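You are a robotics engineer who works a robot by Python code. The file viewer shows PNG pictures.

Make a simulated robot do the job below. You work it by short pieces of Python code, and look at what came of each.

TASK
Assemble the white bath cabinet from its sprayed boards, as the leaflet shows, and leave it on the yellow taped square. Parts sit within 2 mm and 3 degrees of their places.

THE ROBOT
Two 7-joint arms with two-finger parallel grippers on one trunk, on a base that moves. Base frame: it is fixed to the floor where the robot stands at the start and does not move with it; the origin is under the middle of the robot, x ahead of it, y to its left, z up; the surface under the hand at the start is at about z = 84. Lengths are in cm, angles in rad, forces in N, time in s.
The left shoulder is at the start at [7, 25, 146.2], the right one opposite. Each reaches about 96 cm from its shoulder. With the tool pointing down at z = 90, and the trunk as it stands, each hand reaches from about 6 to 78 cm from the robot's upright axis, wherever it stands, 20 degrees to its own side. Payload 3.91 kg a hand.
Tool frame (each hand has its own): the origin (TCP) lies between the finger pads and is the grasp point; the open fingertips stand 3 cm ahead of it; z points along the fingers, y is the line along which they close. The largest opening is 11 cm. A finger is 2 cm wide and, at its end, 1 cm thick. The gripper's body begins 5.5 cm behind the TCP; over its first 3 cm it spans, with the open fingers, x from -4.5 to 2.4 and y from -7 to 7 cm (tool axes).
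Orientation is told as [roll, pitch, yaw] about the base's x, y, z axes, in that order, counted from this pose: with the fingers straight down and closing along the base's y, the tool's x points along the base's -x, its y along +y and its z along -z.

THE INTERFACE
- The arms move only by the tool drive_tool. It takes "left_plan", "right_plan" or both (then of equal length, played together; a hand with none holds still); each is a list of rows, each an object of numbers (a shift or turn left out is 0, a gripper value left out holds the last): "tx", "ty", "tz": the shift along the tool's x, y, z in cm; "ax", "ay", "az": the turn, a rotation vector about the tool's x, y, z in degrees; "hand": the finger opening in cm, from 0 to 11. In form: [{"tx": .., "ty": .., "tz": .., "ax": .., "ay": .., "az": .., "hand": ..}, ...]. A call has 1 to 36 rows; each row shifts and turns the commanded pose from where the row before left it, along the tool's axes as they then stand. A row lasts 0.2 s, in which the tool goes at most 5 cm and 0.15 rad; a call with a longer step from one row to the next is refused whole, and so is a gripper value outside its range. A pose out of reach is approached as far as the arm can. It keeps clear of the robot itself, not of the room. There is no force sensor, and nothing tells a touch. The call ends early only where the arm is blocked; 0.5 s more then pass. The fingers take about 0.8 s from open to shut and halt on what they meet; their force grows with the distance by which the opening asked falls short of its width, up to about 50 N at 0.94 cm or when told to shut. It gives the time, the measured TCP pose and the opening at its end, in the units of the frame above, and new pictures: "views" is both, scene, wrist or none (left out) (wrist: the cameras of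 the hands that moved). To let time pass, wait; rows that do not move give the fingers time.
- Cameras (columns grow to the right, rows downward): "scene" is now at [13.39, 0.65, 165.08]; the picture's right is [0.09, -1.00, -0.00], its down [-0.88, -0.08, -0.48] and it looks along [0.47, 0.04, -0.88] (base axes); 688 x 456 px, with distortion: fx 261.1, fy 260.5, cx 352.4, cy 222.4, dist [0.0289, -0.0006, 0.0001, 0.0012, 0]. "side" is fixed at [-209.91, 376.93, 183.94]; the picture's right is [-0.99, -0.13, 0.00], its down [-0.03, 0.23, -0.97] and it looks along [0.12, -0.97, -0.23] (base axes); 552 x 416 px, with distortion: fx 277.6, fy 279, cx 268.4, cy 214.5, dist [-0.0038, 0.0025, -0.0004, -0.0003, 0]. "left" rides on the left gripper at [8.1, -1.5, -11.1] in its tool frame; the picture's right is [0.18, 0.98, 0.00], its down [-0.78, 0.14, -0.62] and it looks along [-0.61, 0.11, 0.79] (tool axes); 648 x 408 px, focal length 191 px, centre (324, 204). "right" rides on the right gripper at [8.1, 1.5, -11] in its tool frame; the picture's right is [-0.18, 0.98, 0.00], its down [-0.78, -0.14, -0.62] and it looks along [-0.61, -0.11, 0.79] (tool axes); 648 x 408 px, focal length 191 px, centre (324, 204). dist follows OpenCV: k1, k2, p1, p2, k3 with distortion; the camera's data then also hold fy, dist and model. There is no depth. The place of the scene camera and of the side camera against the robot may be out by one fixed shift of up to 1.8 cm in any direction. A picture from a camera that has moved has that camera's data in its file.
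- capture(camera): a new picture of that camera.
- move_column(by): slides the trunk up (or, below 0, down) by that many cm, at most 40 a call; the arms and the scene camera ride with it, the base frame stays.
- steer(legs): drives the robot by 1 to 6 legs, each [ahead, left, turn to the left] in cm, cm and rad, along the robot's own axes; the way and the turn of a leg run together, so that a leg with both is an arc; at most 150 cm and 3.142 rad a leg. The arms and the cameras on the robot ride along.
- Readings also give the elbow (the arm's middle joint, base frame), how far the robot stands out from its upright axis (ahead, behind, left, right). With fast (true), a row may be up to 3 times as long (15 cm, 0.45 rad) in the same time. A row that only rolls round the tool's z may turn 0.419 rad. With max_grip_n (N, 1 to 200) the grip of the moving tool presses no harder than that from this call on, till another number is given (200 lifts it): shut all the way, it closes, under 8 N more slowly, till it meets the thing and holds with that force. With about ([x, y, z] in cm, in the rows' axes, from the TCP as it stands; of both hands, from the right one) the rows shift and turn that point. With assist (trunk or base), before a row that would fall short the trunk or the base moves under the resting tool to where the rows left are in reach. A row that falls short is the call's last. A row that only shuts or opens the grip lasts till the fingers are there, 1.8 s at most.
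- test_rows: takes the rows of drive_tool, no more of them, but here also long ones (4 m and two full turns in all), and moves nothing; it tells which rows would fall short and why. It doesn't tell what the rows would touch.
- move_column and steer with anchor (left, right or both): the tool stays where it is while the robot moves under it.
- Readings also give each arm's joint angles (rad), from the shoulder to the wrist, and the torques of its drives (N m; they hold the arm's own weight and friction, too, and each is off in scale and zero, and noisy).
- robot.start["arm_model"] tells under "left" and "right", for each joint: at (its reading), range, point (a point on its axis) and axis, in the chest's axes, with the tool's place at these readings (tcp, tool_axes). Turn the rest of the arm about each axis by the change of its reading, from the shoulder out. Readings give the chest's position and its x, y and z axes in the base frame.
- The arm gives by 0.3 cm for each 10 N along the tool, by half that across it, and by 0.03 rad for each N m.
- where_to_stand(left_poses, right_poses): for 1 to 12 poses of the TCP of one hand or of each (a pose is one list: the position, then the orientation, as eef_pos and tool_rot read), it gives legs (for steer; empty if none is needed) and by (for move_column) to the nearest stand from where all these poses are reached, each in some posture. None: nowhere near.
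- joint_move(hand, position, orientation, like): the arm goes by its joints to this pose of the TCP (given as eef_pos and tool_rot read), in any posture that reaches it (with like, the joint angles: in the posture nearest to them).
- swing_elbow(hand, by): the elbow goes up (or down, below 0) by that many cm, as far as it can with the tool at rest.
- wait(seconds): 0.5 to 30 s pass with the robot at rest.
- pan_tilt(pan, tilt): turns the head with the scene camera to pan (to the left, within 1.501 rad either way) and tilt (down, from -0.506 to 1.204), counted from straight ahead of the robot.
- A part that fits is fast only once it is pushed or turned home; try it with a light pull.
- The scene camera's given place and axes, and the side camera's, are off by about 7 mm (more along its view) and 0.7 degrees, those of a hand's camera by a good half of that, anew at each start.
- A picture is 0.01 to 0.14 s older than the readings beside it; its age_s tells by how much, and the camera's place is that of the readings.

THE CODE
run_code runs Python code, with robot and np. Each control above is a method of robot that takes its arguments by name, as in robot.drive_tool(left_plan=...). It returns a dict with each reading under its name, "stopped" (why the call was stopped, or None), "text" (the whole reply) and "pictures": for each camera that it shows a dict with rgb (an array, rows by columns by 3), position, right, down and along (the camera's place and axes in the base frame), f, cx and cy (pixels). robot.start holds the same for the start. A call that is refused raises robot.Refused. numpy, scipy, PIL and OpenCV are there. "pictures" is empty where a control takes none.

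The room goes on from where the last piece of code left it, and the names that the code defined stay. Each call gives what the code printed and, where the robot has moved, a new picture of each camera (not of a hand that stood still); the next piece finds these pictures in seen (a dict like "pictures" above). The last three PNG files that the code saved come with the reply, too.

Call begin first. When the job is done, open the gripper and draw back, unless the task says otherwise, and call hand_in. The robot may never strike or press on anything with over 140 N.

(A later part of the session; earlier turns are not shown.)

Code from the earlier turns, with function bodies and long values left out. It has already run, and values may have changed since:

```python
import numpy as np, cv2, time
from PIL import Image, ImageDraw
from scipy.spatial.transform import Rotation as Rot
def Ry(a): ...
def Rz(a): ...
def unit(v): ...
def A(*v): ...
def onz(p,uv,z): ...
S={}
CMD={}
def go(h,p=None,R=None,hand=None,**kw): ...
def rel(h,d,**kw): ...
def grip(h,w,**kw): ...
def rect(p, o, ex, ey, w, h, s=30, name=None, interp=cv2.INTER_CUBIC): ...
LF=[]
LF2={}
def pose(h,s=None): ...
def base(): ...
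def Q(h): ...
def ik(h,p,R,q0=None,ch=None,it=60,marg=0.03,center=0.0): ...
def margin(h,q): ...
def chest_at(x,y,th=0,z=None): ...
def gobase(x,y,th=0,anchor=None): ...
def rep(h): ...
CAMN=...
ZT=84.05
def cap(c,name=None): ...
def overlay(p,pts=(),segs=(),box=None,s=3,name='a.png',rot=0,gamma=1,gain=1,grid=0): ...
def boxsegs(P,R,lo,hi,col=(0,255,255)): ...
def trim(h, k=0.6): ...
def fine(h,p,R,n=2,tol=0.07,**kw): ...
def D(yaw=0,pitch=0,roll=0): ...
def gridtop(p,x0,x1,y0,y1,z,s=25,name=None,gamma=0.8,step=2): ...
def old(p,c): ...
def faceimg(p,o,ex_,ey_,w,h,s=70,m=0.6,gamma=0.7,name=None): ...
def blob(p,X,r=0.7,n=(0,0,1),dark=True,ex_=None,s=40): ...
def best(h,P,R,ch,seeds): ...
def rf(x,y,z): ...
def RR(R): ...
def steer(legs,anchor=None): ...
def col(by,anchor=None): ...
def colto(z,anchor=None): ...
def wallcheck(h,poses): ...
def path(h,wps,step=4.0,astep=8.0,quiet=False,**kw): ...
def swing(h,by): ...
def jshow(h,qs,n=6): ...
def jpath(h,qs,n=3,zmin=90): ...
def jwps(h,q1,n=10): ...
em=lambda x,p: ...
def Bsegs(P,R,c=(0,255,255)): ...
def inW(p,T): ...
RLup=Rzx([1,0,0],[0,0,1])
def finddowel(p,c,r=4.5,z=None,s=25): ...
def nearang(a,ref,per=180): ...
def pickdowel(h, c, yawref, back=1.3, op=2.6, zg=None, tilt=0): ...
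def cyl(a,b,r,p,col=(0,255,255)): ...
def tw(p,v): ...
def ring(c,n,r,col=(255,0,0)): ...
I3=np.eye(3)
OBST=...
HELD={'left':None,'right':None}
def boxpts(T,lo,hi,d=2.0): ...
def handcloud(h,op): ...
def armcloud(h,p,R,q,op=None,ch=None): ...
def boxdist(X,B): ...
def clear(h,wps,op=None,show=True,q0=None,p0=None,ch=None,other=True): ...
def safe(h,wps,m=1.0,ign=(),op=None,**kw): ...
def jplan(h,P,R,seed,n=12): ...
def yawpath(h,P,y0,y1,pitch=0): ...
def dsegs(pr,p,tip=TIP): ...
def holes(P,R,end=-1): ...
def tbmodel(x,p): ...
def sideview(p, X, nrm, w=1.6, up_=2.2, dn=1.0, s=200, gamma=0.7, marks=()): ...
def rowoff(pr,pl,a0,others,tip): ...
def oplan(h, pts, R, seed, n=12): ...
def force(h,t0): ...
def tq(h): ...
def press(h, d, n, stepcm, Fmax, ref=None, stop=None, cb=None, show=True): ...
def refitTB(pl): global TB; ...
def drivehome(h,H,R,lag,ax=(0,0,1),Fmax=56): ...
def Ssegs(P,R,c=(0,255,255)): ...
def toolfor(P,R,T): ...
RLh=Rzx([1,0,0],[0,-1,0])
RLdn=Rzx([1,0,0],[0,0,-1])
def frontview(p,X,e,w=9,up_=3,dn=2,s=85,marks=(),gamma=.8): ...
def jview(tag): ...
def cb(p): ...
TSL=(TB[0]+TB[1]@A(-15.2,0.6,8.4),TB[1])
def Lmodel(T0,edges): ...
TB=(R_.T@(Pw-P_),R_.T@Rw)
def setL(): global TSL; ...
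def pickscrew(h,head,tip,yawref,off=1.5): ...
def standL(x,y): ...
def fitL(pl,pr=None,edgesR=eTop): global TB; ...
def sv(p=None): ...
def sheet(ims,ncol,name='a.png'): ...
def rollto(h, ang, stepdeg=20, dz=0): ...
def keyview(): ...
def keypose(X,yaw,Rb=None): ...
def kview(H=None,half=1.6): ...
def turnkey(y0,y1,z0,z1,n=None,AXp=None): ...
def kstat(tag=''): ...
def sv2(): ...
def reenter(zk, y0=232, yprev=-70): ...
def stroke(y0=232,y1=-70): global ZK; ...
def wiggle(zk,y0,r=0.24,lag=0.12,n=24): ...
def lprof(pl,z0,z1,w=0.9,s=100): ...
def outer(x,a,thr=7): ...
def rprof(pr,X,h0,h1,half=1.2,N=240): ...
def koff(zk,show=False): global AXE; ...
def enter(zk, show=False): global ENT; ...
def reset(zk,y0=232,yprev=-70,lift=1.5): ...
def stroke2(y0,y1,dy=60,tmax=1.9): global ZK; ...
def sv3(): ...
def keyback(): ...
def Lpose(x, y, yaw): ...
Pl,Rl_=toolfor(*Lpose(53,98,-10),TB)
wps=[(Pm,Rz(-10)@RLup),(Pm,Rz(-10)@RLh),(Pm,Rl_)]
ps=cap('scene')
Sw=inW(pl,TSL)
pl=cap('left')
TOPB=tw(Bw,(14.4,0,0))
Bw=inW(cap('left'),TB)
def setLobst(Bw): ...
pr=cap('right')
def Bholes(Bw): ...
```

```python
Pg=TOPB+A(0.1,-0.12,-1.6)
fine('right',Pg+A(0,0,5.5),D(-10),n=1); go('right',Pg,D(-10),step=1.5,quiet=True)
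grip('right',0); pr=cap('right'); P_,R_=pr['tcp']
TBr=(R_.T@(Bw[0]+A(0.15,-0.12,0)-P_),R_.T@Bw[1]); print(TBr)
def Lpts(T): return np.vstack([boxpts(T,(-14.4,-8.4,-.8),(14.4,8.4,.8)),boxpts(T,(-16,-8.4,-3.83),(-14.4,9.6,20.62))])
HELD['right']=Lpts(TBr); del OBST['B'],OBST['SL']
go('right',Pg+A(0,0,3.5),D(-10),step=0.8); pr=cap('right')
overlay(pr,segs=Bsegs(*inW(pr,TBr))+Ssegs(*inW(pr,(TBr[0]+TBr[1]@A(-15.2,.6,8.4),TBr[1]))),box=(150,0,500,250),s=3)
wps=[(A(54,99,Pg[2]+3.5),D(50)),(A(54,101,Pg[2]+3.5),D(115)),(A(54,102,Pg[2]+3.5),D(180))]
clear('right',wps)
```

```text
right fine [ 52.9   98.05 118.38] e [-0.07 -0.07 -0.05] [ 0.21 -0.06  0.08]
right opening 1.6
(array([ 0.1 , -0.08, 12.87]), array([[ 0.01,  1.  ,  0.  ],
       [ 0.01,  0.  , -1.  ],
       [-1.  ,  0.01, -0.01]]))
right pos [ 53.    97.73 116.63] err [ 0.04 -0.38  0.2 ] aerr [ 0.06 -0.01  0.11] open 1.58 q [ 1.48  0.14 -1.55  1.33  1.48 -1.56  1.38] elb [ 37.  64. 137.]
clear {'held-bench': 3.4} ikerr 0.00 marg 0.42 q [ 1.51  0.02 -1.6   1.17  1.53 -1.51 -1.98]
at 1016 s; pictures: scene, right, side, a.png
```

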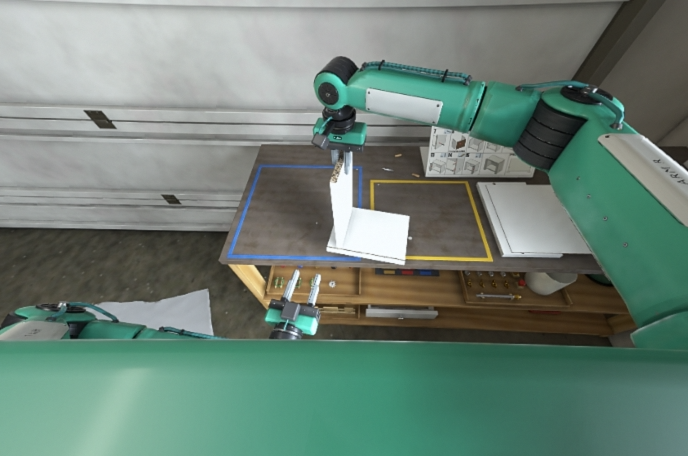

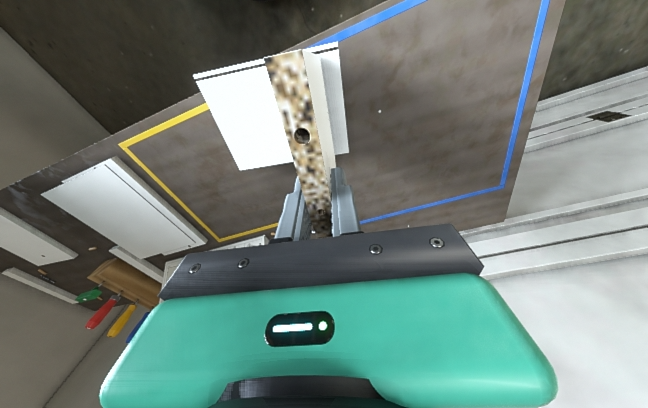

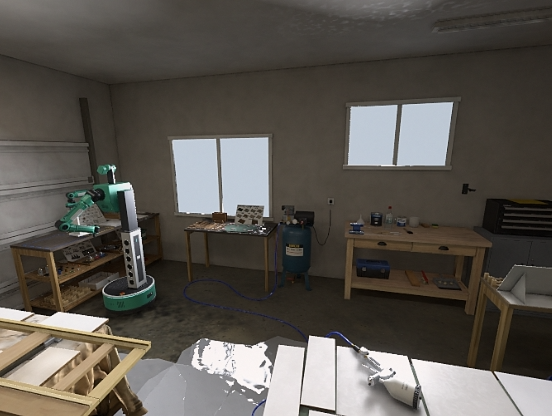

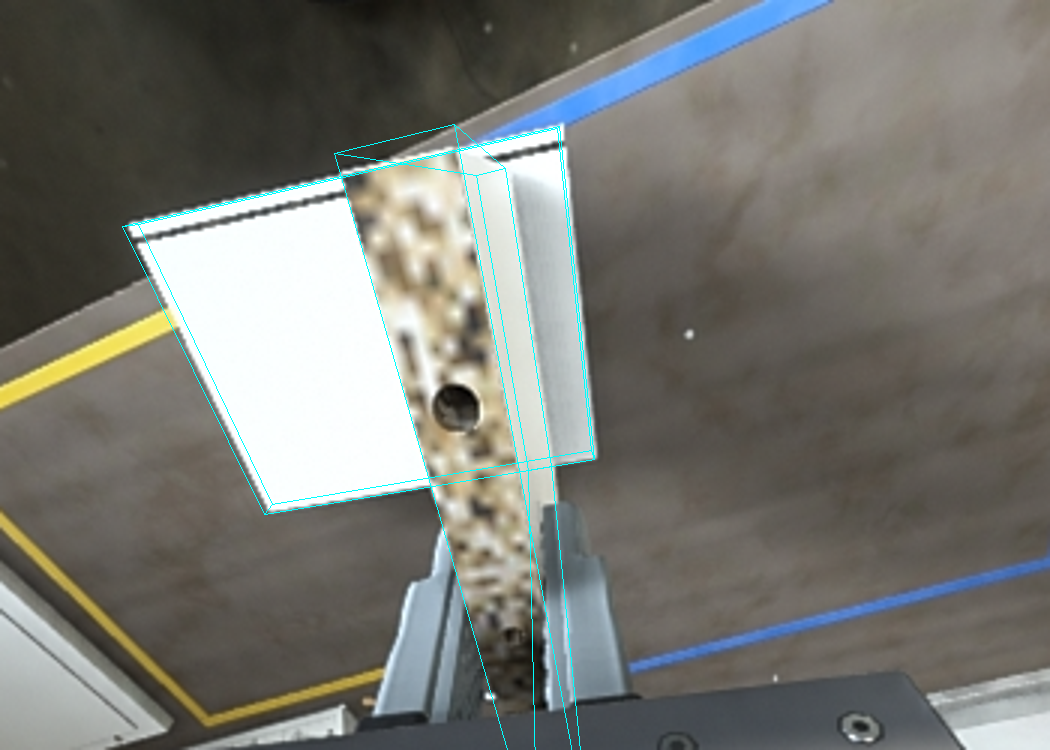

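```python
safe('right',wps,m=2,step=2,astep=5)
Pt,Rt=toolfor(*Lpose(54,102,180),TBr)
fine('right',Pt+A(0,0,0.8),Rt,step=1)
log=press('right',(0,0,-1),7,0.22,7)
rel('right',(0,0,max(0,log[-1][1]-0.15)),quiet=True); Bw=inW(cap('right'),TBr); print(Bw[0],np.degrees(Rot.from_matrix(Bw[1]@Lpose(0,0,180)[1].T).as_rotvec()))
grip('right',4.5); HELD['right']=None
rel('right',(0,0,8),step=2,quiet=True); setLobst(Bw); trim('right'); pr=cap('right','Ltop1')
def SLof(Bw): return (Bw[0]+Bw[1]@A(-15.2,.6,8.4),Bw[1])
overlay(pr,segs=Bsegs(*Bw)+Bholes(Bw)+Ssegs(*SLof(Bw)),box=(200,0,450,250),s=4)
```

```text
right pos [ 54.18 101.72 116.47] err [ 0.18 -0.28  0.04] aerr [ 0.11 -0.11  0.05] open 1.58 q [ 1.5   0.04 -1.59  1.2   1.51 -1.52 -1.96] elb [ 38.  68. 138.]
right fine [ 53.69 102.1  113.76] e [-0.11  0.07  0.04] [-0.03 -0.02 -0.25]
press (travel,lag,N) [(0.28, -0.06, 0), (0.54, -0.1, 0), (0.7, -0.04, 0), (0.65, 0.23, 5), (0.76, 0.34, 12)]
[ 53.82 102.07 100.13] [ 0.66  0.34 -0.27]
right opening 4.44
at 1035 s; pictures: scene, right, side, a.png
```

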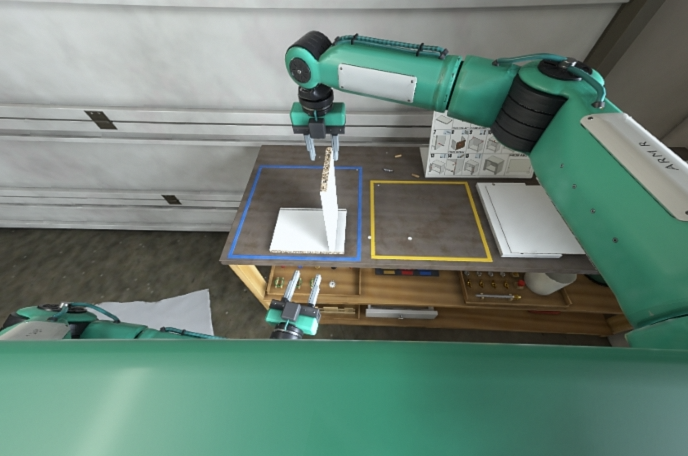

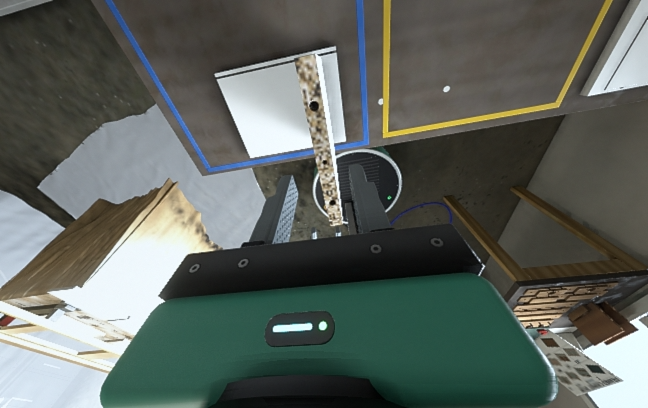

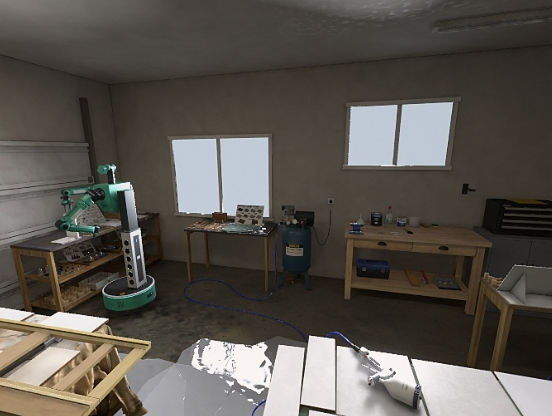

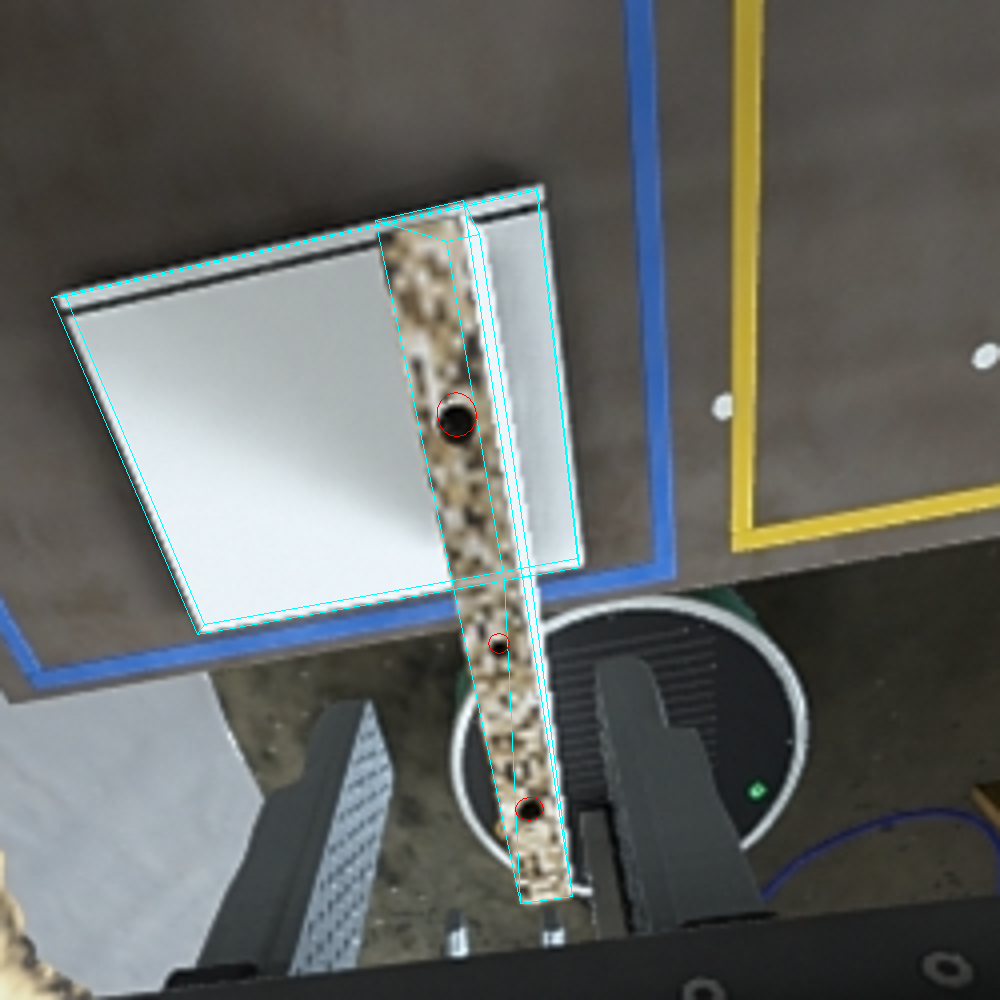

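```python
Bw=(A(53.75,102.0,ZT+16),Lpose(0,0,179.8)[1]); setLobst(Bw)
Rv=Ry(25)@RLdn
Pv=A(30,110,90)-Rv@CAMN['left'][0]; print(Pv)
safe('left',[(Pv,Rv)],m=1.5,quiet=True); pl=cap('left','Lfront')
Sw=SLof(Bw)
o=tw(Sw,(1.6,-9,13.2)); a=rect(pl,o,-Sw[1][:,2],-Sw[1][:,0],26.4,3.2,70)
im=Image.fromarray(a); d=ImageDraw.Draw(im)
for k in range(0,25): u=(13.2+12.22-k)*70; d.line([(u,0),(u,20)],fill=(255,0,0)); d.text((u+2,20),str(k),fill=(255,0,0))
safe('right',[(A(56,90,126),D(120)),(A(62,80,116),D(50)),(A(66,76,102),D(0,-35))],m=2,quiet=True); pr=cap('right')
i2=gridtop(pr,76,100,64,88,ZT+.4,s=30)
sheet([im,i2],1)
```

```text
[ 43.48 111.5   92.65]
at 1043 s; pictures: scene, right, left, side, a.png
```

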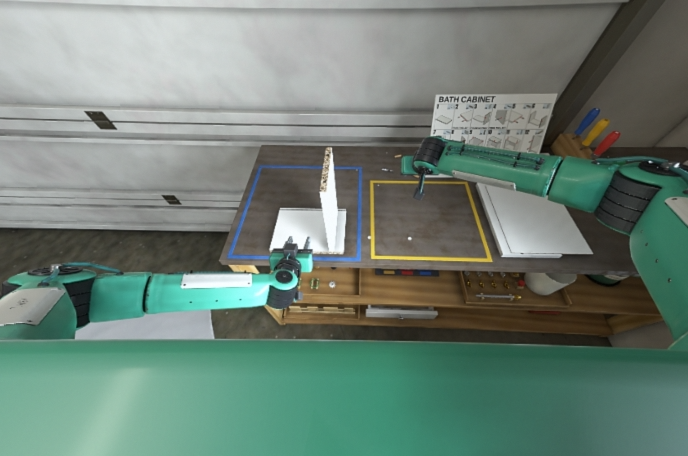

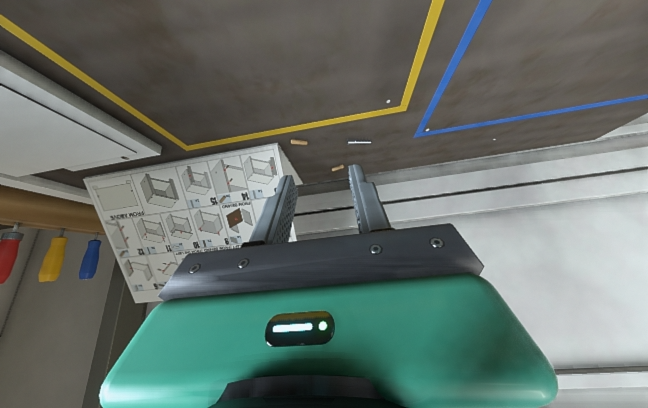

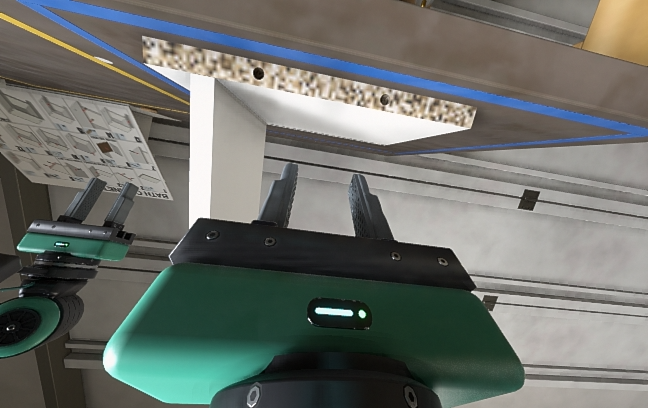

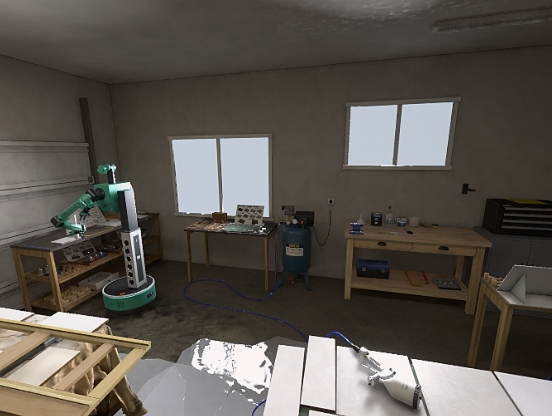

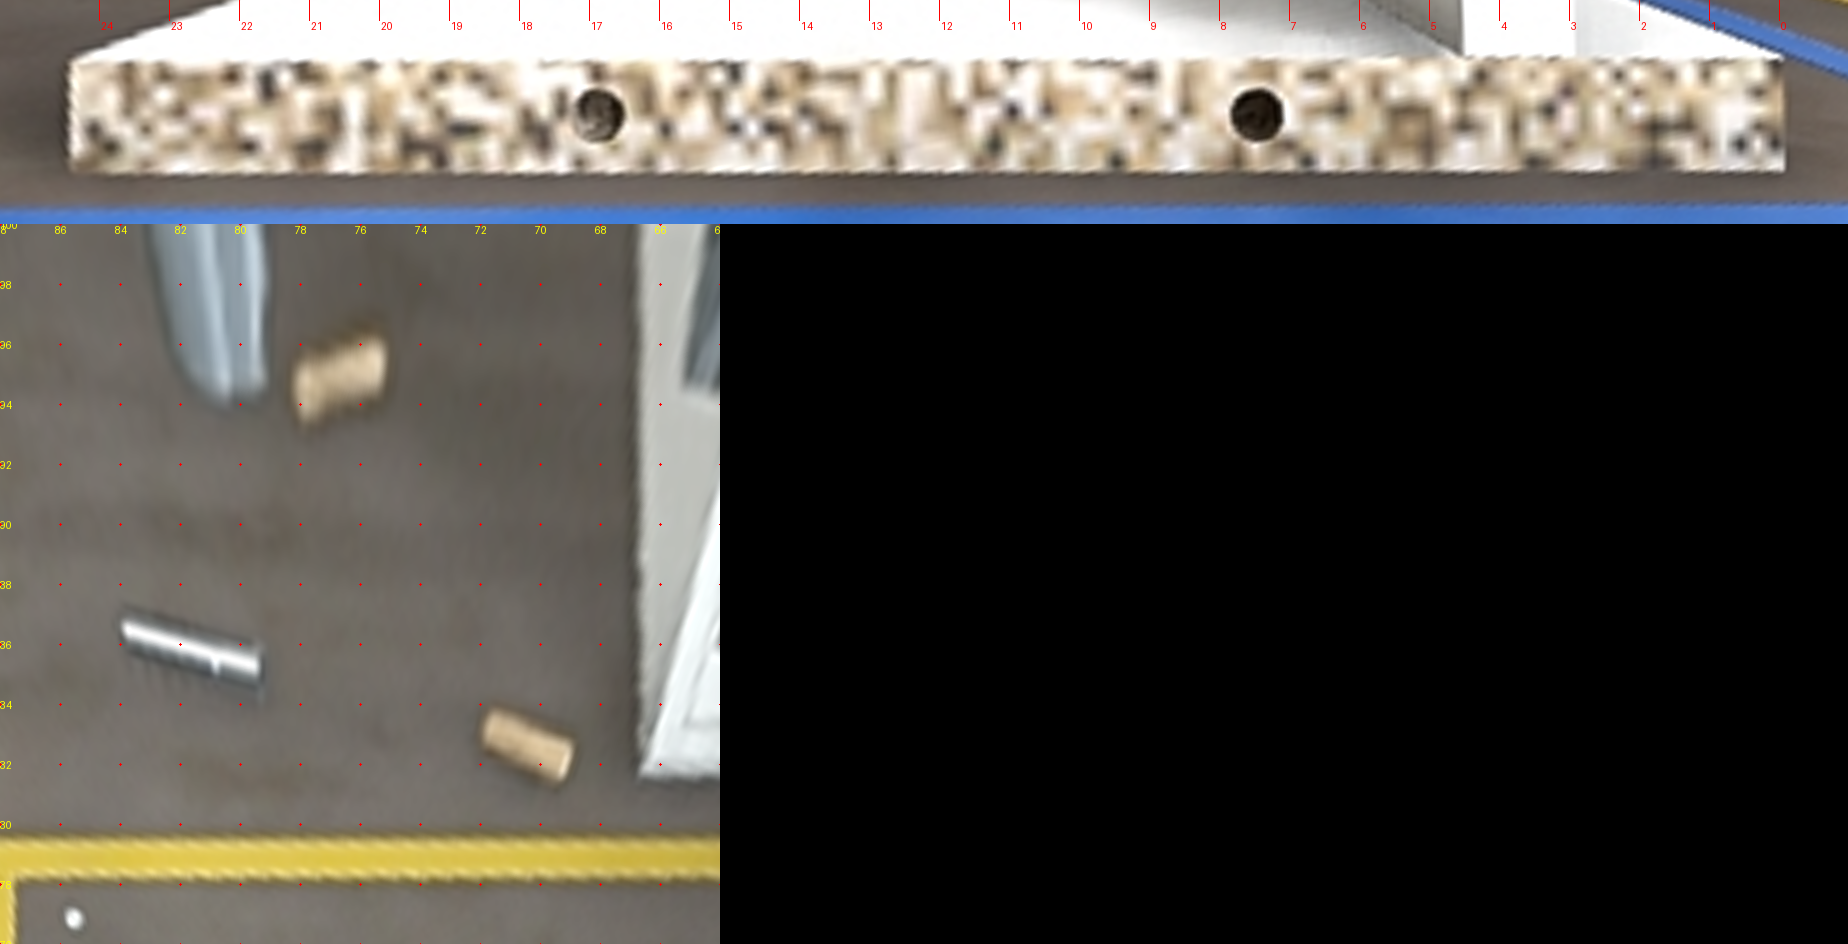

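```python
print(LF,LF2)
ps=cap('scene')
for uv in[(425,177),(533,178),(421,146)]: print(onz(ps,uv,ZT))
for uv in[(278,143),(84,179)]: print(onz(pr,uv,ZT))
segs=boxsegs(*OBST['leaf'])
sheet([overlay(pr,segs=segs,box=(50,100,400,330),s=3,name=None),overlay(ps,segs=segs,box=(380,80,600,200),s=4,name=None)],2)
for bx,by,th in[(9,95,0),(8,92,20),(8,90,35)]:
    for cz in(118,128):
        ch=chest_at(bx,by,th,cz)
        for P,R in[(A(95,76.6,87),D(110)),(A(95,76.6,87),D(-70)),(A(83.2,71.6,87),D(-112))]:
            q0=np.r_[1.4,0.6,-1.4,1.2,1.5,-1.6,0.]; q0[6]=np.clip(1.0-np.radians(np.degrees(np.arctan2(-R[1,0],-R[0,0]))-th),-2.8,2.8)
            m,q=best('right',P,R,ch,[q0]); print(bx,by,th,cz,P,round(m,2),q)
```

```text
109, -0.8483], [-0.0301, -0.9041, 0.4262], [0.8862, 0.1731, 0.4297], [0.191, -0.9816, 0.0015], [0.0068, -0.0002, -1.0]], 'slides': [False, False, False, False, False, False, False], 'tcp': [55.52, -35.55, -37.93], 'tool_axes': [[-1.0, 0.0, -0.0068], [0.0, 1.0, -0.0002], [0.0068, -0.0002, -1.0]]}}, "left joints allow a turn about the tool's z of": [5.236, -1.745], 'taken': '', 'left hand out of reach, approached as far as the arm can': 'row 1 (row 1: the arm is stretched; short by 1.8 cm and 0.0 rad)', 'last': "clock: 33.7\nleft_eef_pos: [87.02, 27.38, 98.03]\nleft_tool_rot: [-0.008, -1.117, -0.094]\nleft_opening: 10.98\nleft_joint angles: [0.813, 0.033, -0.75, 0.86, -0.215, -0.562, 0.864]\nleft_joint torques: [30.1, -2.49, 7.89, 6.97, -0.35, 0.39, -0.52]\nleft_elbow: [37.27, 46.49, 110.72]\nright_eef_pos: [57.86, -11.85, 114.08]\nright_tool_rot: [-0.001, -0.348, 0.001]\nright_opening: 11.01\nright_joint angles: [0.529, 0.613, -0.229, 2.004, 0.691, -1.958, 0.457]\nright_joint torques: [16.74, 8.16, 6.46, 4.72, 0.01, 0.39, 0.01]\nright_elbow: [25.37, -26.12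, 109.69]\nleft joints allow a turn about the tool's z of: [5.236, -1.745]\ntrunk travel left (down, up): [-80.4, 13.6]\nrobot x, y, heading: [0.27, 21.5, -0.001]\nstands out: [90.8, 29.0, 33.4, 56.0]\nchest position: [0.51, 21.35, 136.91]\nchest axes: [[1.0, 0.0007, -0.0041], [-0.0007, 1.0, 0.0006], [0.0041, -0.0006, 1.0]]\nhead pan, tilt: [0.087, 1.07]", "right joints allow a turn about the tool's z of": [2.967, -3.84], 'stopped in row 2 (right hand)': 'the arm was blocked; the commanded pose is now the measured one'}}, (35, 25.5): {'position': array([72.65, 20.15, 95.33]), 'right': array([ 0.02,  0.99, -0.17]), 'down': array([-0.19,  0.17,  0.97]), 'along': array([0.98, 0.01, 0.2 ]), 'f': 190.9, 'cx': 324.0, 'cy': 204.0, 'age_s': 0.056, 'rgb': array([[[ 82,  61,  35],
        [ 83,  63,  36],
        [ 84,  63,  37],
        ...,
        [ 56,  50,  44],
        [ 55,  48,  43],
        [ 58,  51,  45]],

       [[ 81,  61,  34],
        [ 82,  61,  34],
        [ 84,  62,  36],
        ...,
        [ 57,  51,  45],
        [ 59,  52,  46],
        [ 59,  52,  46]],

       [[ 82,  61,  35],
        [ 82,  61,  34],
        [ 82,  60,  34],
        ...,
        [ 58,  52,  46],
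        [ 60,  53,  47],
        [ 60,  53,  47]],

       ...,

       [[ 81,  74,  64],
        [ 82,  74,  65],
        [ 82,  74,  65],
        ...,
        [204, 199, 194],
        [204, 198, 193],
        [204, 198, 192]],

       [[ 80,  73,  64],
        [ 81,  74,  64],
        [ 82,  74,  64],
        ...,
        [204, 198, 193],
        [205, 199, 194],
        [204, 198, 193]],

       [[ 80,  73,  64],
        [ 80,  73,  63],
        [ 80,  74,  62],
        ...,
        [207, 200, 195],
        [208, 201, 197],
        [207, 199, 195]]], shape=(408, 648, 3), dtype=uint8), 'S': {'stopped': None, 'clock': 34.6, 'left_eef_pos': [86.36, 20.17, 97.77], 'left_tool_rot': [-0.009, -1.114, -0.094], 'left_opening': 10.98, 'left_joint angles': [0.841, -0.098, -0.764, 0.75, -0.354, -0.579, 0.979], 'left_joint torques': [30.19, -4.52, 7.21, 6.24, -0.35, 0.39, -0.46], 'left_elbow': [37.56, 41.17, 111.45], 'right_eef_pos': [57.87, -11.82, 114.09], 'right_tool_rot': [-0.001, -0.348, 0.001], 'right_opening': 11.01, 'right_joint angles': [0.534, 0.613, -0.229, 2.004, 0.693, -1.962, 0.459], 'right_joint torques': [16.69, 8.52, 6.5, 4.69, -0.01, 0.37, 0.0], 'right_elbow': [25.53, -26.19, 109.34], 'trunk travel left (down, up)': [-80.4, 13.6], 'robot x, y, heading': [0.27, 21.5, -0.001], 'stands out': [90.0, 29.0, 31.4, 56.0], 'chest position': [0.56, 21.33, 136.74], 'chest axes': [[1.0, 0.0007, -0.0041], [-0.0007, 1.0, 0.0008], [0.0041, -0.0008, 1.0]], 'head pan, tilt': [0.087, 1.07], 'arm_model': {'left': {'at': [1.01159, 0.5243, -0.91961, 1.48754, 1.04528, -1.83574, 0.73234], 'range': [[-1.15192, 2.96706], [-0.40143, 2.56563], [-2.56563, 2.56563], [0.03491, 2.51327], [-2.86234, 2.86234], [-2.00713, 2.00713], [-3.00197, 3.00197]], 'point': [[6.43, 17.47, 0.06], [6.43, 25.03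, 0.05], [15.25, 31.03, -5.42], [37.17, 43.67, -17.59], [47.01, 37.15, -15.4], [65.04, 20.94, -8.7], [65.08, 20.93, -14.2]], 'axis': [[0.0, -1.0, 0.0002], [0.5271, 0.0002, 0.8498], [-0.7357, -0.5005, 0.4564], [-0.1614, -0.5249, -0.8357], [-0.7167, 0.6445, -0.2664], [-0.6679, -0.7443, -0.0039], [-0.0061, 0.0003, 1.0]], 'slides': [False, False, False, False, False, False, False], 'tcp': [65.16, 20.93, -27.7], 'tool_axes': [[-1.0, -0.0011, -0.0061], [-0.0011, 1.0, -0.0003], [0.0061, -0.0003, -1.0]]}, 'right': {'at': [0.37123, 0.42324, -0.12846, 1.71077, 0.48991, -2.00835, 0.19216], 'range': [[-1.15192, 2.96706], [-0.40143, 2.56563], [-2.56563, 2.56563], [0.03491, 2.51327], [-2.86234, 2.86234], [-2.00713, 2.00713], [-3.00197, 3.00197]], 'point': [[6.43, -17.41, 0.06], [6.43, -24.97, 0.06], [10.44, -29.9, -10.12], [21.67, -41.17, -33.24], [33.09, -39.91, -29.74], [55.39, -35.55, -18.93], [55.42, -35.55, -24.43]], 'axis': [[0.0, -1.0, 0.0002], [-0.9305, -0.0001, -0.3664], [0.334, -0.4109, -0.8483], [-0.0301, -0.9041, 0.4262], [0.8862, 0.1731, 0.4297], [0.191, -0.9816, 0.0015], [0.0068, -0.0002, -1.0]], 'slides': [False, False, False, False, False, False, False], 'tcp': [55.52, -35.55, -37.93], 'tool_axes': [[-1.0, 0.0, -0.0068], [0.0, 1.0, -0.0002], [0.0068, -0.0002, -1.0]]}}, "left joints allow a turn about the tool's z of": [5.236, -1.396], 'taken': '', 'left hand out of reach, approached as far as the arm can': 'row 1 (row 1: the arm is stretched; short by 1.8 cm and 0.0 rad)', 'last': "clock: 34.6\nleft_eef_pos: [86.36, 20.17, 97.77]\nleft_tool_rot: [-0.009, -1.114, -0.094]\nleft_opening: 10.98\nleft_joint angles: [0.841, -0.098, -0.764, 0.75, -0.354, -0.579, 0.979]\nleft_joint torques: [30.19, -4.52, 7.21, 6.24, -0.35, 0.39, -0.46]\nleft_elbow: [37.56, 41.17, 111.45]\nright_eef_pos: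 [57.87, -11.82, 114.09]\nright_tool_rot: [-0.001, -0.348, 0.001]\nright_opening: 11.01\nright_joint angles: [0.534, 0.613, -0.229, 2.004, 0.693, -1.962, 0.459]\nright_joint torques: [16.69, 8.52, 6.5, 4.69, -0.01, 0.37, 0.0]\nright_elbow: [25.53, -26.19, 109.34]\nleft joints allow a turn about the tool's z of: [5.236, -1.396]\ntrunk travel left (down, up): [-80.4, 13.6]\nrobot x, y, heading: [0.27, 21.5, -0.001]\nstands out: [90.0, 29.0, 31.4, 56.0]\nchest position: [0.56, 21.33, 136.74]\nchest axes: [[1.0, 0.0007, -0.0041], [-0.0007, 1.0, 0.0008], [0.0041, -0.0008, 1.0]]\nhead pan, tilt: [0.087, 1.07]", "right joints allow a turn about the tool's z of": [2.967, -3.84], 'stopped in row 2 (right hand)': 'the arm was blocked; the commanded pose is now the measured one'}}}
[82.82 65.22 84.05]
[83.41 22.37 84.05]
[102.45  64.59  84.05]
[82.43 66.54 84.05]
[82.95 23.21 84.05]
9 95 0 118 [95.  76.6 87. ] -1 None
9 95 0 118 [95.  76.6 87. ] -1 None
9 95 0 118 [83.2 71.6 87. ] 0.47 [ 1.31  0.48 -1.4   1.07  1.35 -1.5   2.53]
9 95 0 128 [95.  76.6 87. ] -1 None
9 95 0 128 [95.  76.6 87. ] -1 None
9 95 0 128 [83.2 71.6 87. ] 0.55 [ 1.08  0.38 -1.16  0.92  1.08 -1.46  2.42]
8 92 20 118 [95.  76.6 87. ] 0.55 [ 1.33  0.62 -1.38  0.74  1.4  -1.46 -1.45]
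8 92 20 118 [95.  76.6 87. ] 0.54 [ 1.32  0.62 -1.37  0.75  1.39 -1.47  1.69]
8 92 20 118 [83.2 71.6 87. ] 0.3 [ 1.18  0.99 -1.29  1.41  1.37 -1.48  2.7 ]
8 92 20 128 [95.  76.6 87. ] 0.48 [ 1.17  0.49 -1.22  0.52  1.27 -1.35 -1.57]
8 92 20 128 [95.  76.6 87. ] 0.48 [ 1.17  0.49 -1.19  0.52  1.24 -1.35  1.57]
8 92 20 128 [83.2 71.6 87. ] 0.4 [ 0.83  0.86 -0.95  1.28  1.13 -1.47  2.61]
8 90 35 118 [95.  76.6 87. ] 0.58 [ 1.23  1.06 -1.35  1.08  1.46 -1.43 -1.31]
8 90 35 118 [95.  76.6 87. ] 0.58 [ 1.22  1.06 -1.34  1.08  1.46 -1.43  1.84]
8 90 35 118 [83.2 71.6 87. ] 0.23 [ 0.94  1.38 -1.14  1.6   1.45 -1.38  2.78]
8 90 35 128 [95.  76.6 87. ] 0.7 [ 1.02  0.96 -1.22  0.93  1.39 -1.31 -1.37]
8 90 35 128 [95.  76.6 87. ] 0.69 [ 1.01  0.96 -1.2   0.93  1.38 -1.31  1.77]
8 90 35 128 [83.2 71.6 87. ] 0.26 [ 0.6   1.25 -0.9   1.48  1.32 -1.28  2.74]
at 1043 s; pictures: a.png
```

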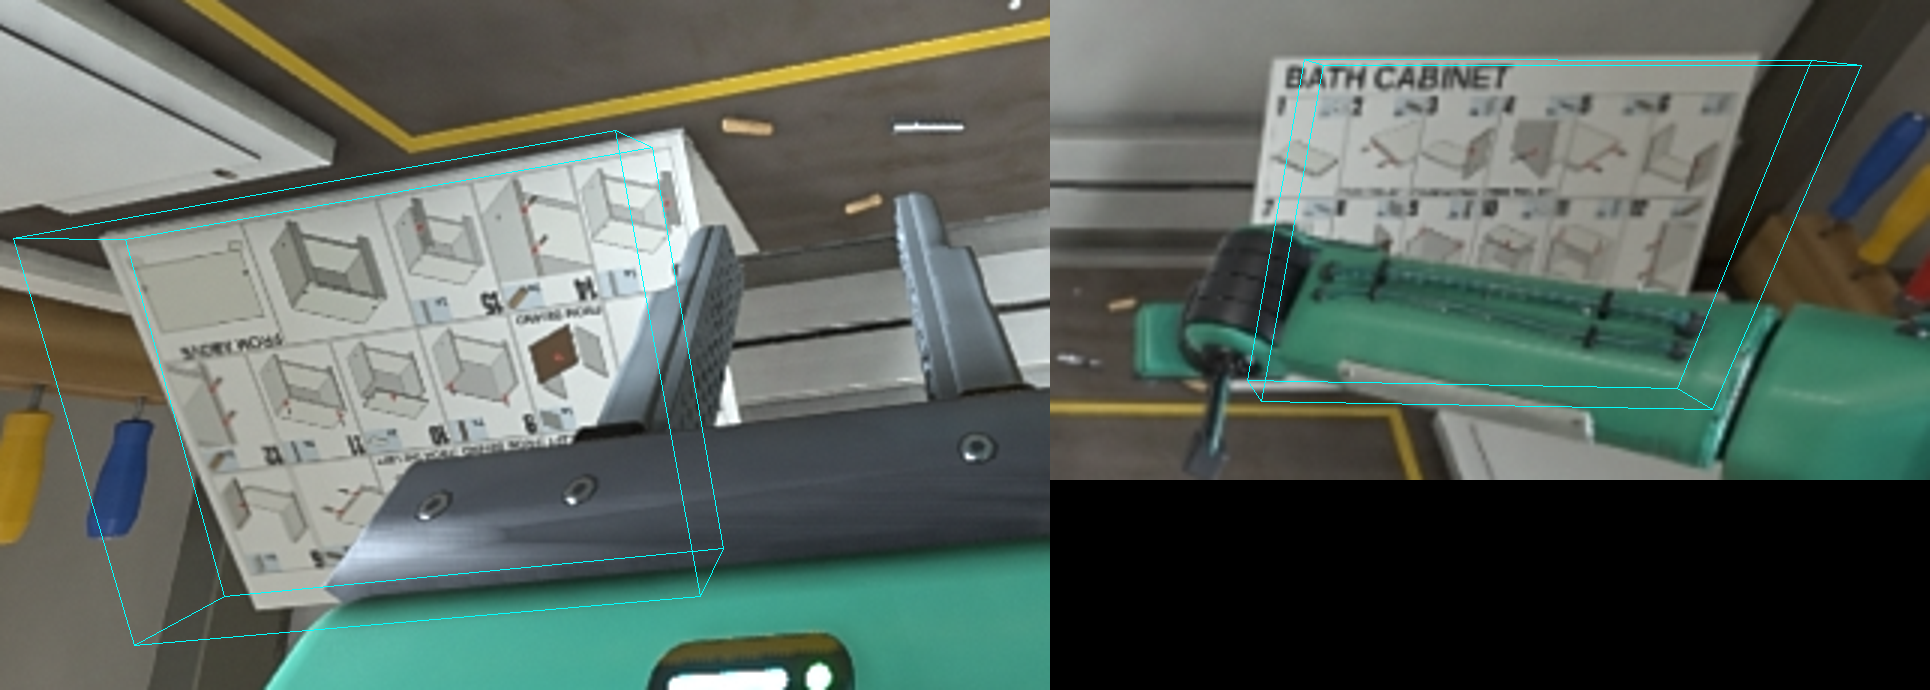

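```python
OBST['leaf']=(A(81.5,44.9,84.05),Ry(24),A(0,-22,0),A(6,22,31)); OBST['leaf2']=(A(0,0,0),I3,A(90,22.9,84),A(102.5,66.9,100))
safe('left',[(A(32,113,100),RLdn),(A(30,116,112),RLh),(A(28,118,116),Rz(-10)@RLup)],m=1.5,quiet=True)
safe('right',[(A(45,68,112),D(-30))],m=2,quiet=True)
gobase(-10,92,20); gobase(8,92,20); rep('left'); rep('right')
print(S['stands out'])
```

```text
baseW [-9.55 91.47 19.56]
baseW [ 8.06 92.48 19.56]
left pos [ 34.93 129.38 115.8 ] err [0. 0. 0.] aerr [0. 0. 0.] open 4.47 q [ 0.39  1.31 -1.5   2.52  1.93  1.22  1.91] elb [ -2. 156. 129.]
right pos [ 67.56  87.5  112.24] err [0. 0. 0.] aerr [0. 0. 0.] open 4.44 q [ 1.32  0.89 -1.5   1.9   1.39 -1.51  1.54] elb [ 57.  52. 134.]
[60.0, 29.0, 69.9, 62.2]
at 1055 s; pictures: scene, right, left, side
```

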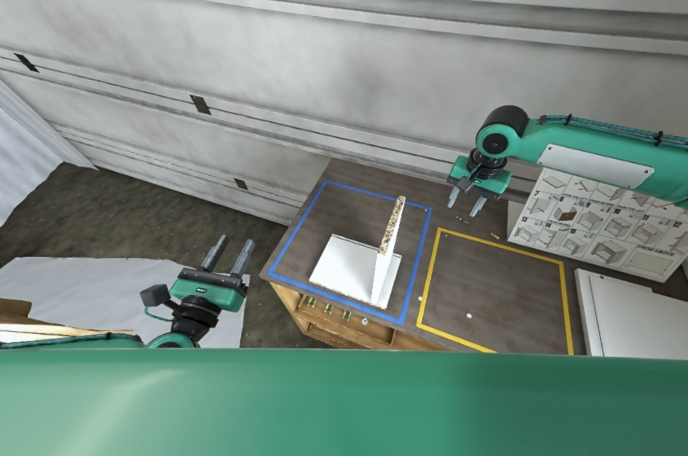

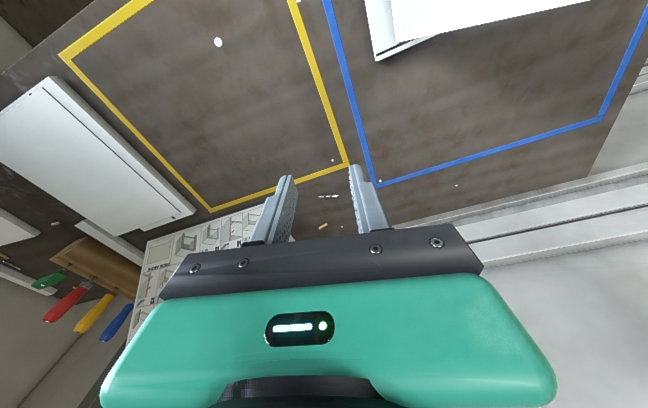

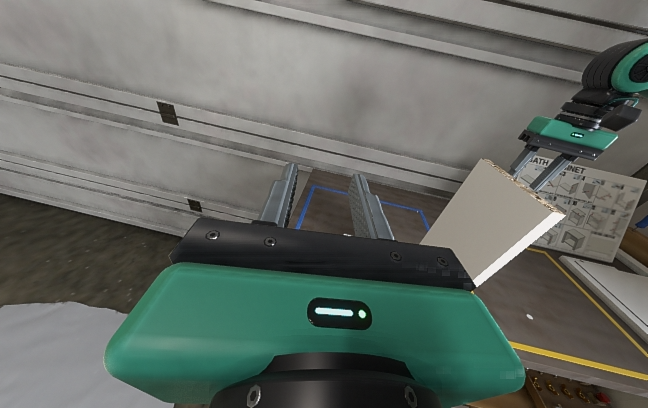

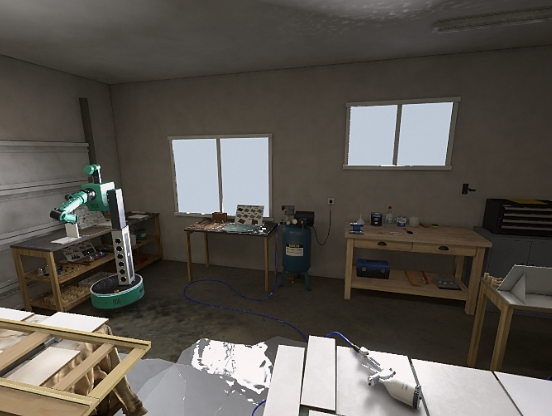

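```python
def baseclear(x=None,y=None,th=None,dz=0,turnfirst=False):
    b=base(); x=b[0] if x is None else x; y=b[1] if y is None else y; th=b[2] if th is None else th; out={}
    for h in('left','right'):
        P,R=pose(h); X,r=armcloud(h,P,R,Q(h))
        if HELD[h] is not None: Hh=HELD[h]@R.T+P; X=np.vstack([X,Hh]); r=np.r_[r,np.zeros(len(Hh))]
        L=X-A(b[0],b[1],0)
        st=[(b[0]+(x-b[0])*t,b[1]+(y-b[1])*t,0,dz*t) for t in np.linspace(0,1,21)]+[(x,y,(th-b[2])*t,dz) for t in np.linspace(0,1,13)]
        for xx,yy,a,z in st:
            Y=L@Rz(a).T+A(xx,yy,z)
            for k,B in OBST.items(): out[h[0]+':'+k]=min(out.get(h[0]+':'+k,99),float((boxdist(Y,B)-r).min()))
    return out
def mvbase(x=None,y=None,th=None,m=3,ign=()):
    b=base(); x=b[0] if x is None else x; y=b[1] if y is None else y; th=b[2] if th is None else th
    o=baseclear(x,y,th); bad={k:round(v,1) for k,v in o.items() if v<m and k not in ign}
    if bad: print('BASE UNSAFE',bad); raise RuntimeError('unsafe')
    gobase(x,y,th)
def mvcol(z,m=2,ign=()):
    o=baseclear(dz=z-S['chest position'][2]); bad={k:round(v,1) for k,v in o.items() if v<m and k not in ign}
    if bad: print('COL UNSAFE',bad); raise RuntimeError('unsafe')
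    colto(z)
safe('right',[(A(72,80,112),D(-70))],m=2,quiet=True)
mvcol(126)
def dpose(c,yaw,pitch=0,roll=0,back=1.3,dz=0):
    R=D(yaw,pitch,roll); u=D(yaw)[:,0]
    low=min((R@A(a,b,3))[2] for a in(-1,1) for b in(-1.1,1.1))
    # the line of the dowel meets the tool's mid plane
    tipc=R@A(0,0,3); z=ZT-0.02-low; s=(ZT+0.4-z)/R[2,2]; off=s*R[:,2]
    return A(c[0]-off[0],c[1]-off[1],z+dz)+back*u,R
for c,yaw,pi,ro in[((82.7,70.4),-112,0,0),((82.7,70.4),-112,-12,0),((82.7,70.4),-112,-20,0),((95,76.6),-70,0,0),((95,76.6),-70,0,10),((95,76.6),-70,0,-10)]:
    P,R=dpose(c,yaw,pi,ro); print(c,pi,ro,P,'z',R[:,2]); clear('right',[(P+A(0,0,7),R),(P,R)],op=2.6)
```

```text
chest z 125.87
(82.7, 70.4) 0 0 [83.19 71.61 87.03] z [ 0.  0. -1.]
clear {'bench': -0.0, 'leaf': -1.4, 'leaf2': 2.4} ikerr 0.00 marg 0.31 q [ 1.15  0.94 -1.44  1.29  1.39 -1.31  2.66]
(82.7, 70.4) -12 0 [83.4  72.14 87.17] z [-0.08 -0.19 -0.98]
clear {'bench': -0.0, 'leaf': 0.1, 'leaf2': 2.4} ikerr 0.00 marg 0.28 q [ 1.2   0.83 -1.49  1.21  1.32 -1.49  2.7 ]
(82.7, 70.4) -20 0 [83.56 72.53 87.19] z [-0.13 -0.32 -0.94]
clear {'bench': -0.0, 'leaf': 1.3, 'leaf2': 2.4} ikerr 0.00 marg 0.28 q [ 1.23  0.76 -1.54  1.13  1.28 -1.6   2.71]
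(95, 76.6) 0 0 [94.56 77.82 87.03] z [ 0.  0. -1.]
clear {'bench': -0.0, 'rear': 0.8, 'leaf': 3.7, 'leaf2': 4.7} ikerr 0.00 marg 0.52 q [ 1.25  0.51 -1.43  0.57  1.44 -1.33  1.62]
(95, 76.6) 0 10 [94.1  77.66 87.18] z [ 0.16  0.06 -0.98]
clear {'bench': -0.2, 'rear': 2.3, 'leaf': 3.3, 'leaf2': 4.2} ikerr 0.00 marg 0.54 q [ 1.21  0.67 -1.41  0.87  1.36 -1.17  1.77]
(95, 76.6) 0 -10 [95.01 77.99 87.18] z [-0.16 -0.06 -0.98]
clear {'bench': -0.2, 'rear': -1.2, 'leaf': 5.2, 'leaf2': 5.3} ikerr 4.57 marg 0.03 q [ 1.3   0.27 -1.47  0.08  1.49 -1.48  1.38]
at 1059 s; pictures: scene, right, left, side
```

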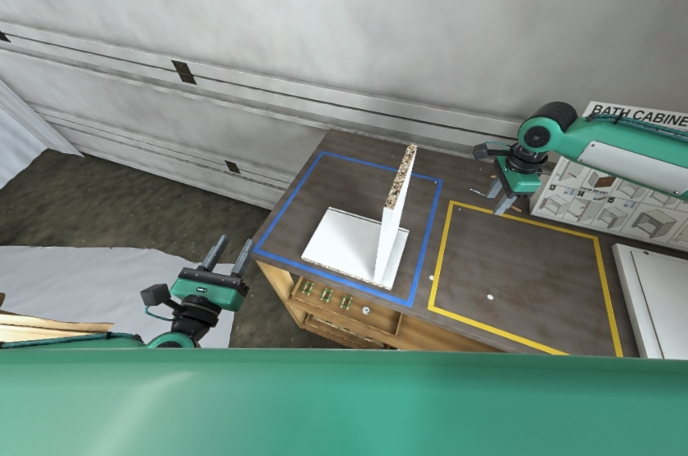

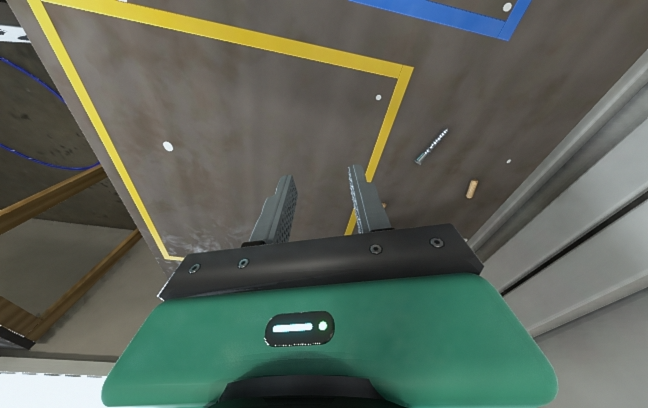

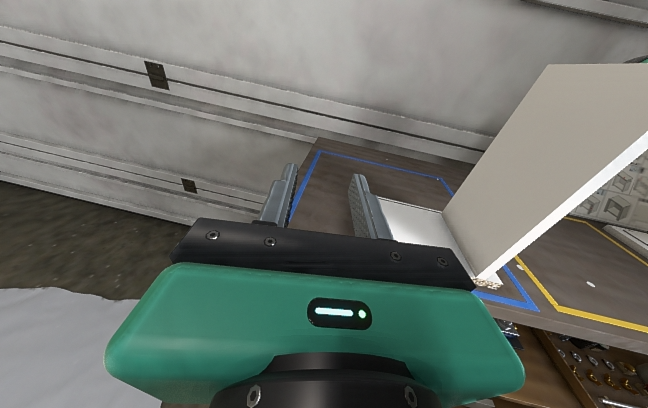

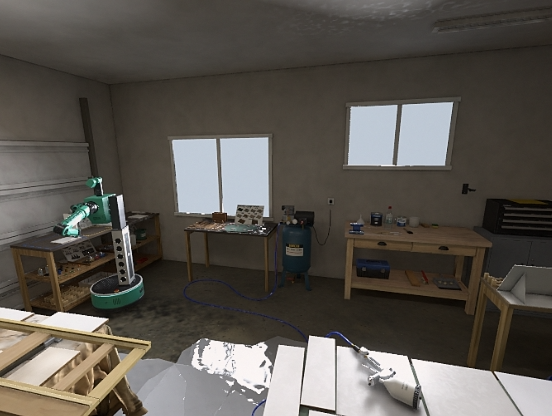

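```python
def pickd(h,c,yaw,pitch=0,roll=0,back=1.3,op=2.6,m=1.2,ign=('bench',),hi=7,zup=0.0):
    c=np.array(c[:2],float)
    for i,dz in enumerate([hi,1.8]):
        P,R=dpose(c,yaw,pitch,roll,back); P=P-dz*R[:,2]
        safe(h,[(P,R,5.0 if i==0 else 4.0)],m=m,ign=ign if i else (),op=5 if i==0 else 4,quiet=True,step=4 if i==0 else 2); p=cap(h); f=finddowel(p,c,r=3.2)
        if f is None: print('no dowel seen'); raise RuntimeError('no dowel')
        print('dowel',f[0],round(f[1],1),'len %.2f'%f[2]); moved=np.linalg.norm(f[0]-c)
        if i==1 and moved>0.6: raise RuntimeError('dowel moved')
        if i==0 or f[2]>2.9: c=f[0]; yaw=nearang(f[1],yaw)
    P,R=dpose(c,yaw,pitch,roll,back,dz=zup)
    o=clear(h,[(P,R)],op=op,show=False); assert all(v>m for k,v in o.items() if k not in ign),o
    fine(h,P+A(0,0,1.0),R,hand=op,step=1)
    go(h,P,R,step=0.45,quiet=True); p0=cap(h); print('at',p0['tcp'][0]-P)
    grip(h,0); p1=cap(h)
    go(h,P-4*R[:,2],R,step=1.5,quiet=True); p2=cap(h); print('held',S[h+'_opening'])
    u=D(yaw)[:,0]; C=A(*c,ZT+.4); Pm,Rm=p0['tcp']
    pickd.tip=Rm.T@(C-1.5*u-Pm); pickd.dir=Rm.T@-u; pickd.tip[1]=0; pickd.dir[1]=0; pickd.dir=unit(pickd.dir); pickd.P=(P,R); pickd.c=c
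    print('tip',pickd.tip,'dir',pickd.dir)
    pickd.ims=[overlay(p,segs=cyl(tw(p,pickd.tip),tw(p,pickd.tip-3*pickd.dir),.4,p),box=(285,135,365,215),s=5,name=None,gamma=.7) for p in(p0,p2)]
    return S[h+'_opening']
for pi,ro in[(-22,6),(-22,-6)]:
    P,R=dpose((82.7,70.4),-112,pi,ro,0.7); print(R[:,2]); clear('right',[(P-7*R[:,2],R),(P,R)],op=2.6)
```

```text
[-0.05 -0.38 -0.92]
clear {'bench': -0.1, 'leaf': 1.5, 'leaf2': 3.4} ikerr 0.00 marg 0.17 q [ 1.23  0.78 -1.56  1.21  1.18 -1.6   2.81]
[-0.23 -0.31 -0.92]
clear {'bench': -0.1, 'leaf': 0.8, 'leaf2': 1.4} ikerr 0.00 marg 0.24 q [ 1.24  0.72 -1.54  1.02  1.35 -1.66  2.6 ]
at 1059 s; pictures: none, as the robot has not moved
```

```python
pickd('right',(82.7,70.4),-112,-25,7,back=0.9); sheet(pickd.ims,2)
```

```text
dowel [79.84 70.41] 89.9 len 6.36
no dowel seen
Traceback (most recent call last):
  File "code137", line 1, in <module>
    pickd('right',(82.7,70.4),-112,-25,7,back=0.9); sheet(pickd.ims,2)
    ~~~~~^^^^^^^^^^^^^^^^^^^^^^^^^^^^^^^^^^^^^^^^^
  File "code136", line 6, in pickd
    if f is None: print('no dowel seen'); raise RuntimeError('no dowel')
                                          ^^^^^^^^^^^^^^^^^^^^^^^^^^^^^^
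RuntimeError: no dowel
at 1063 s; pictures: scene, right, left, side
```

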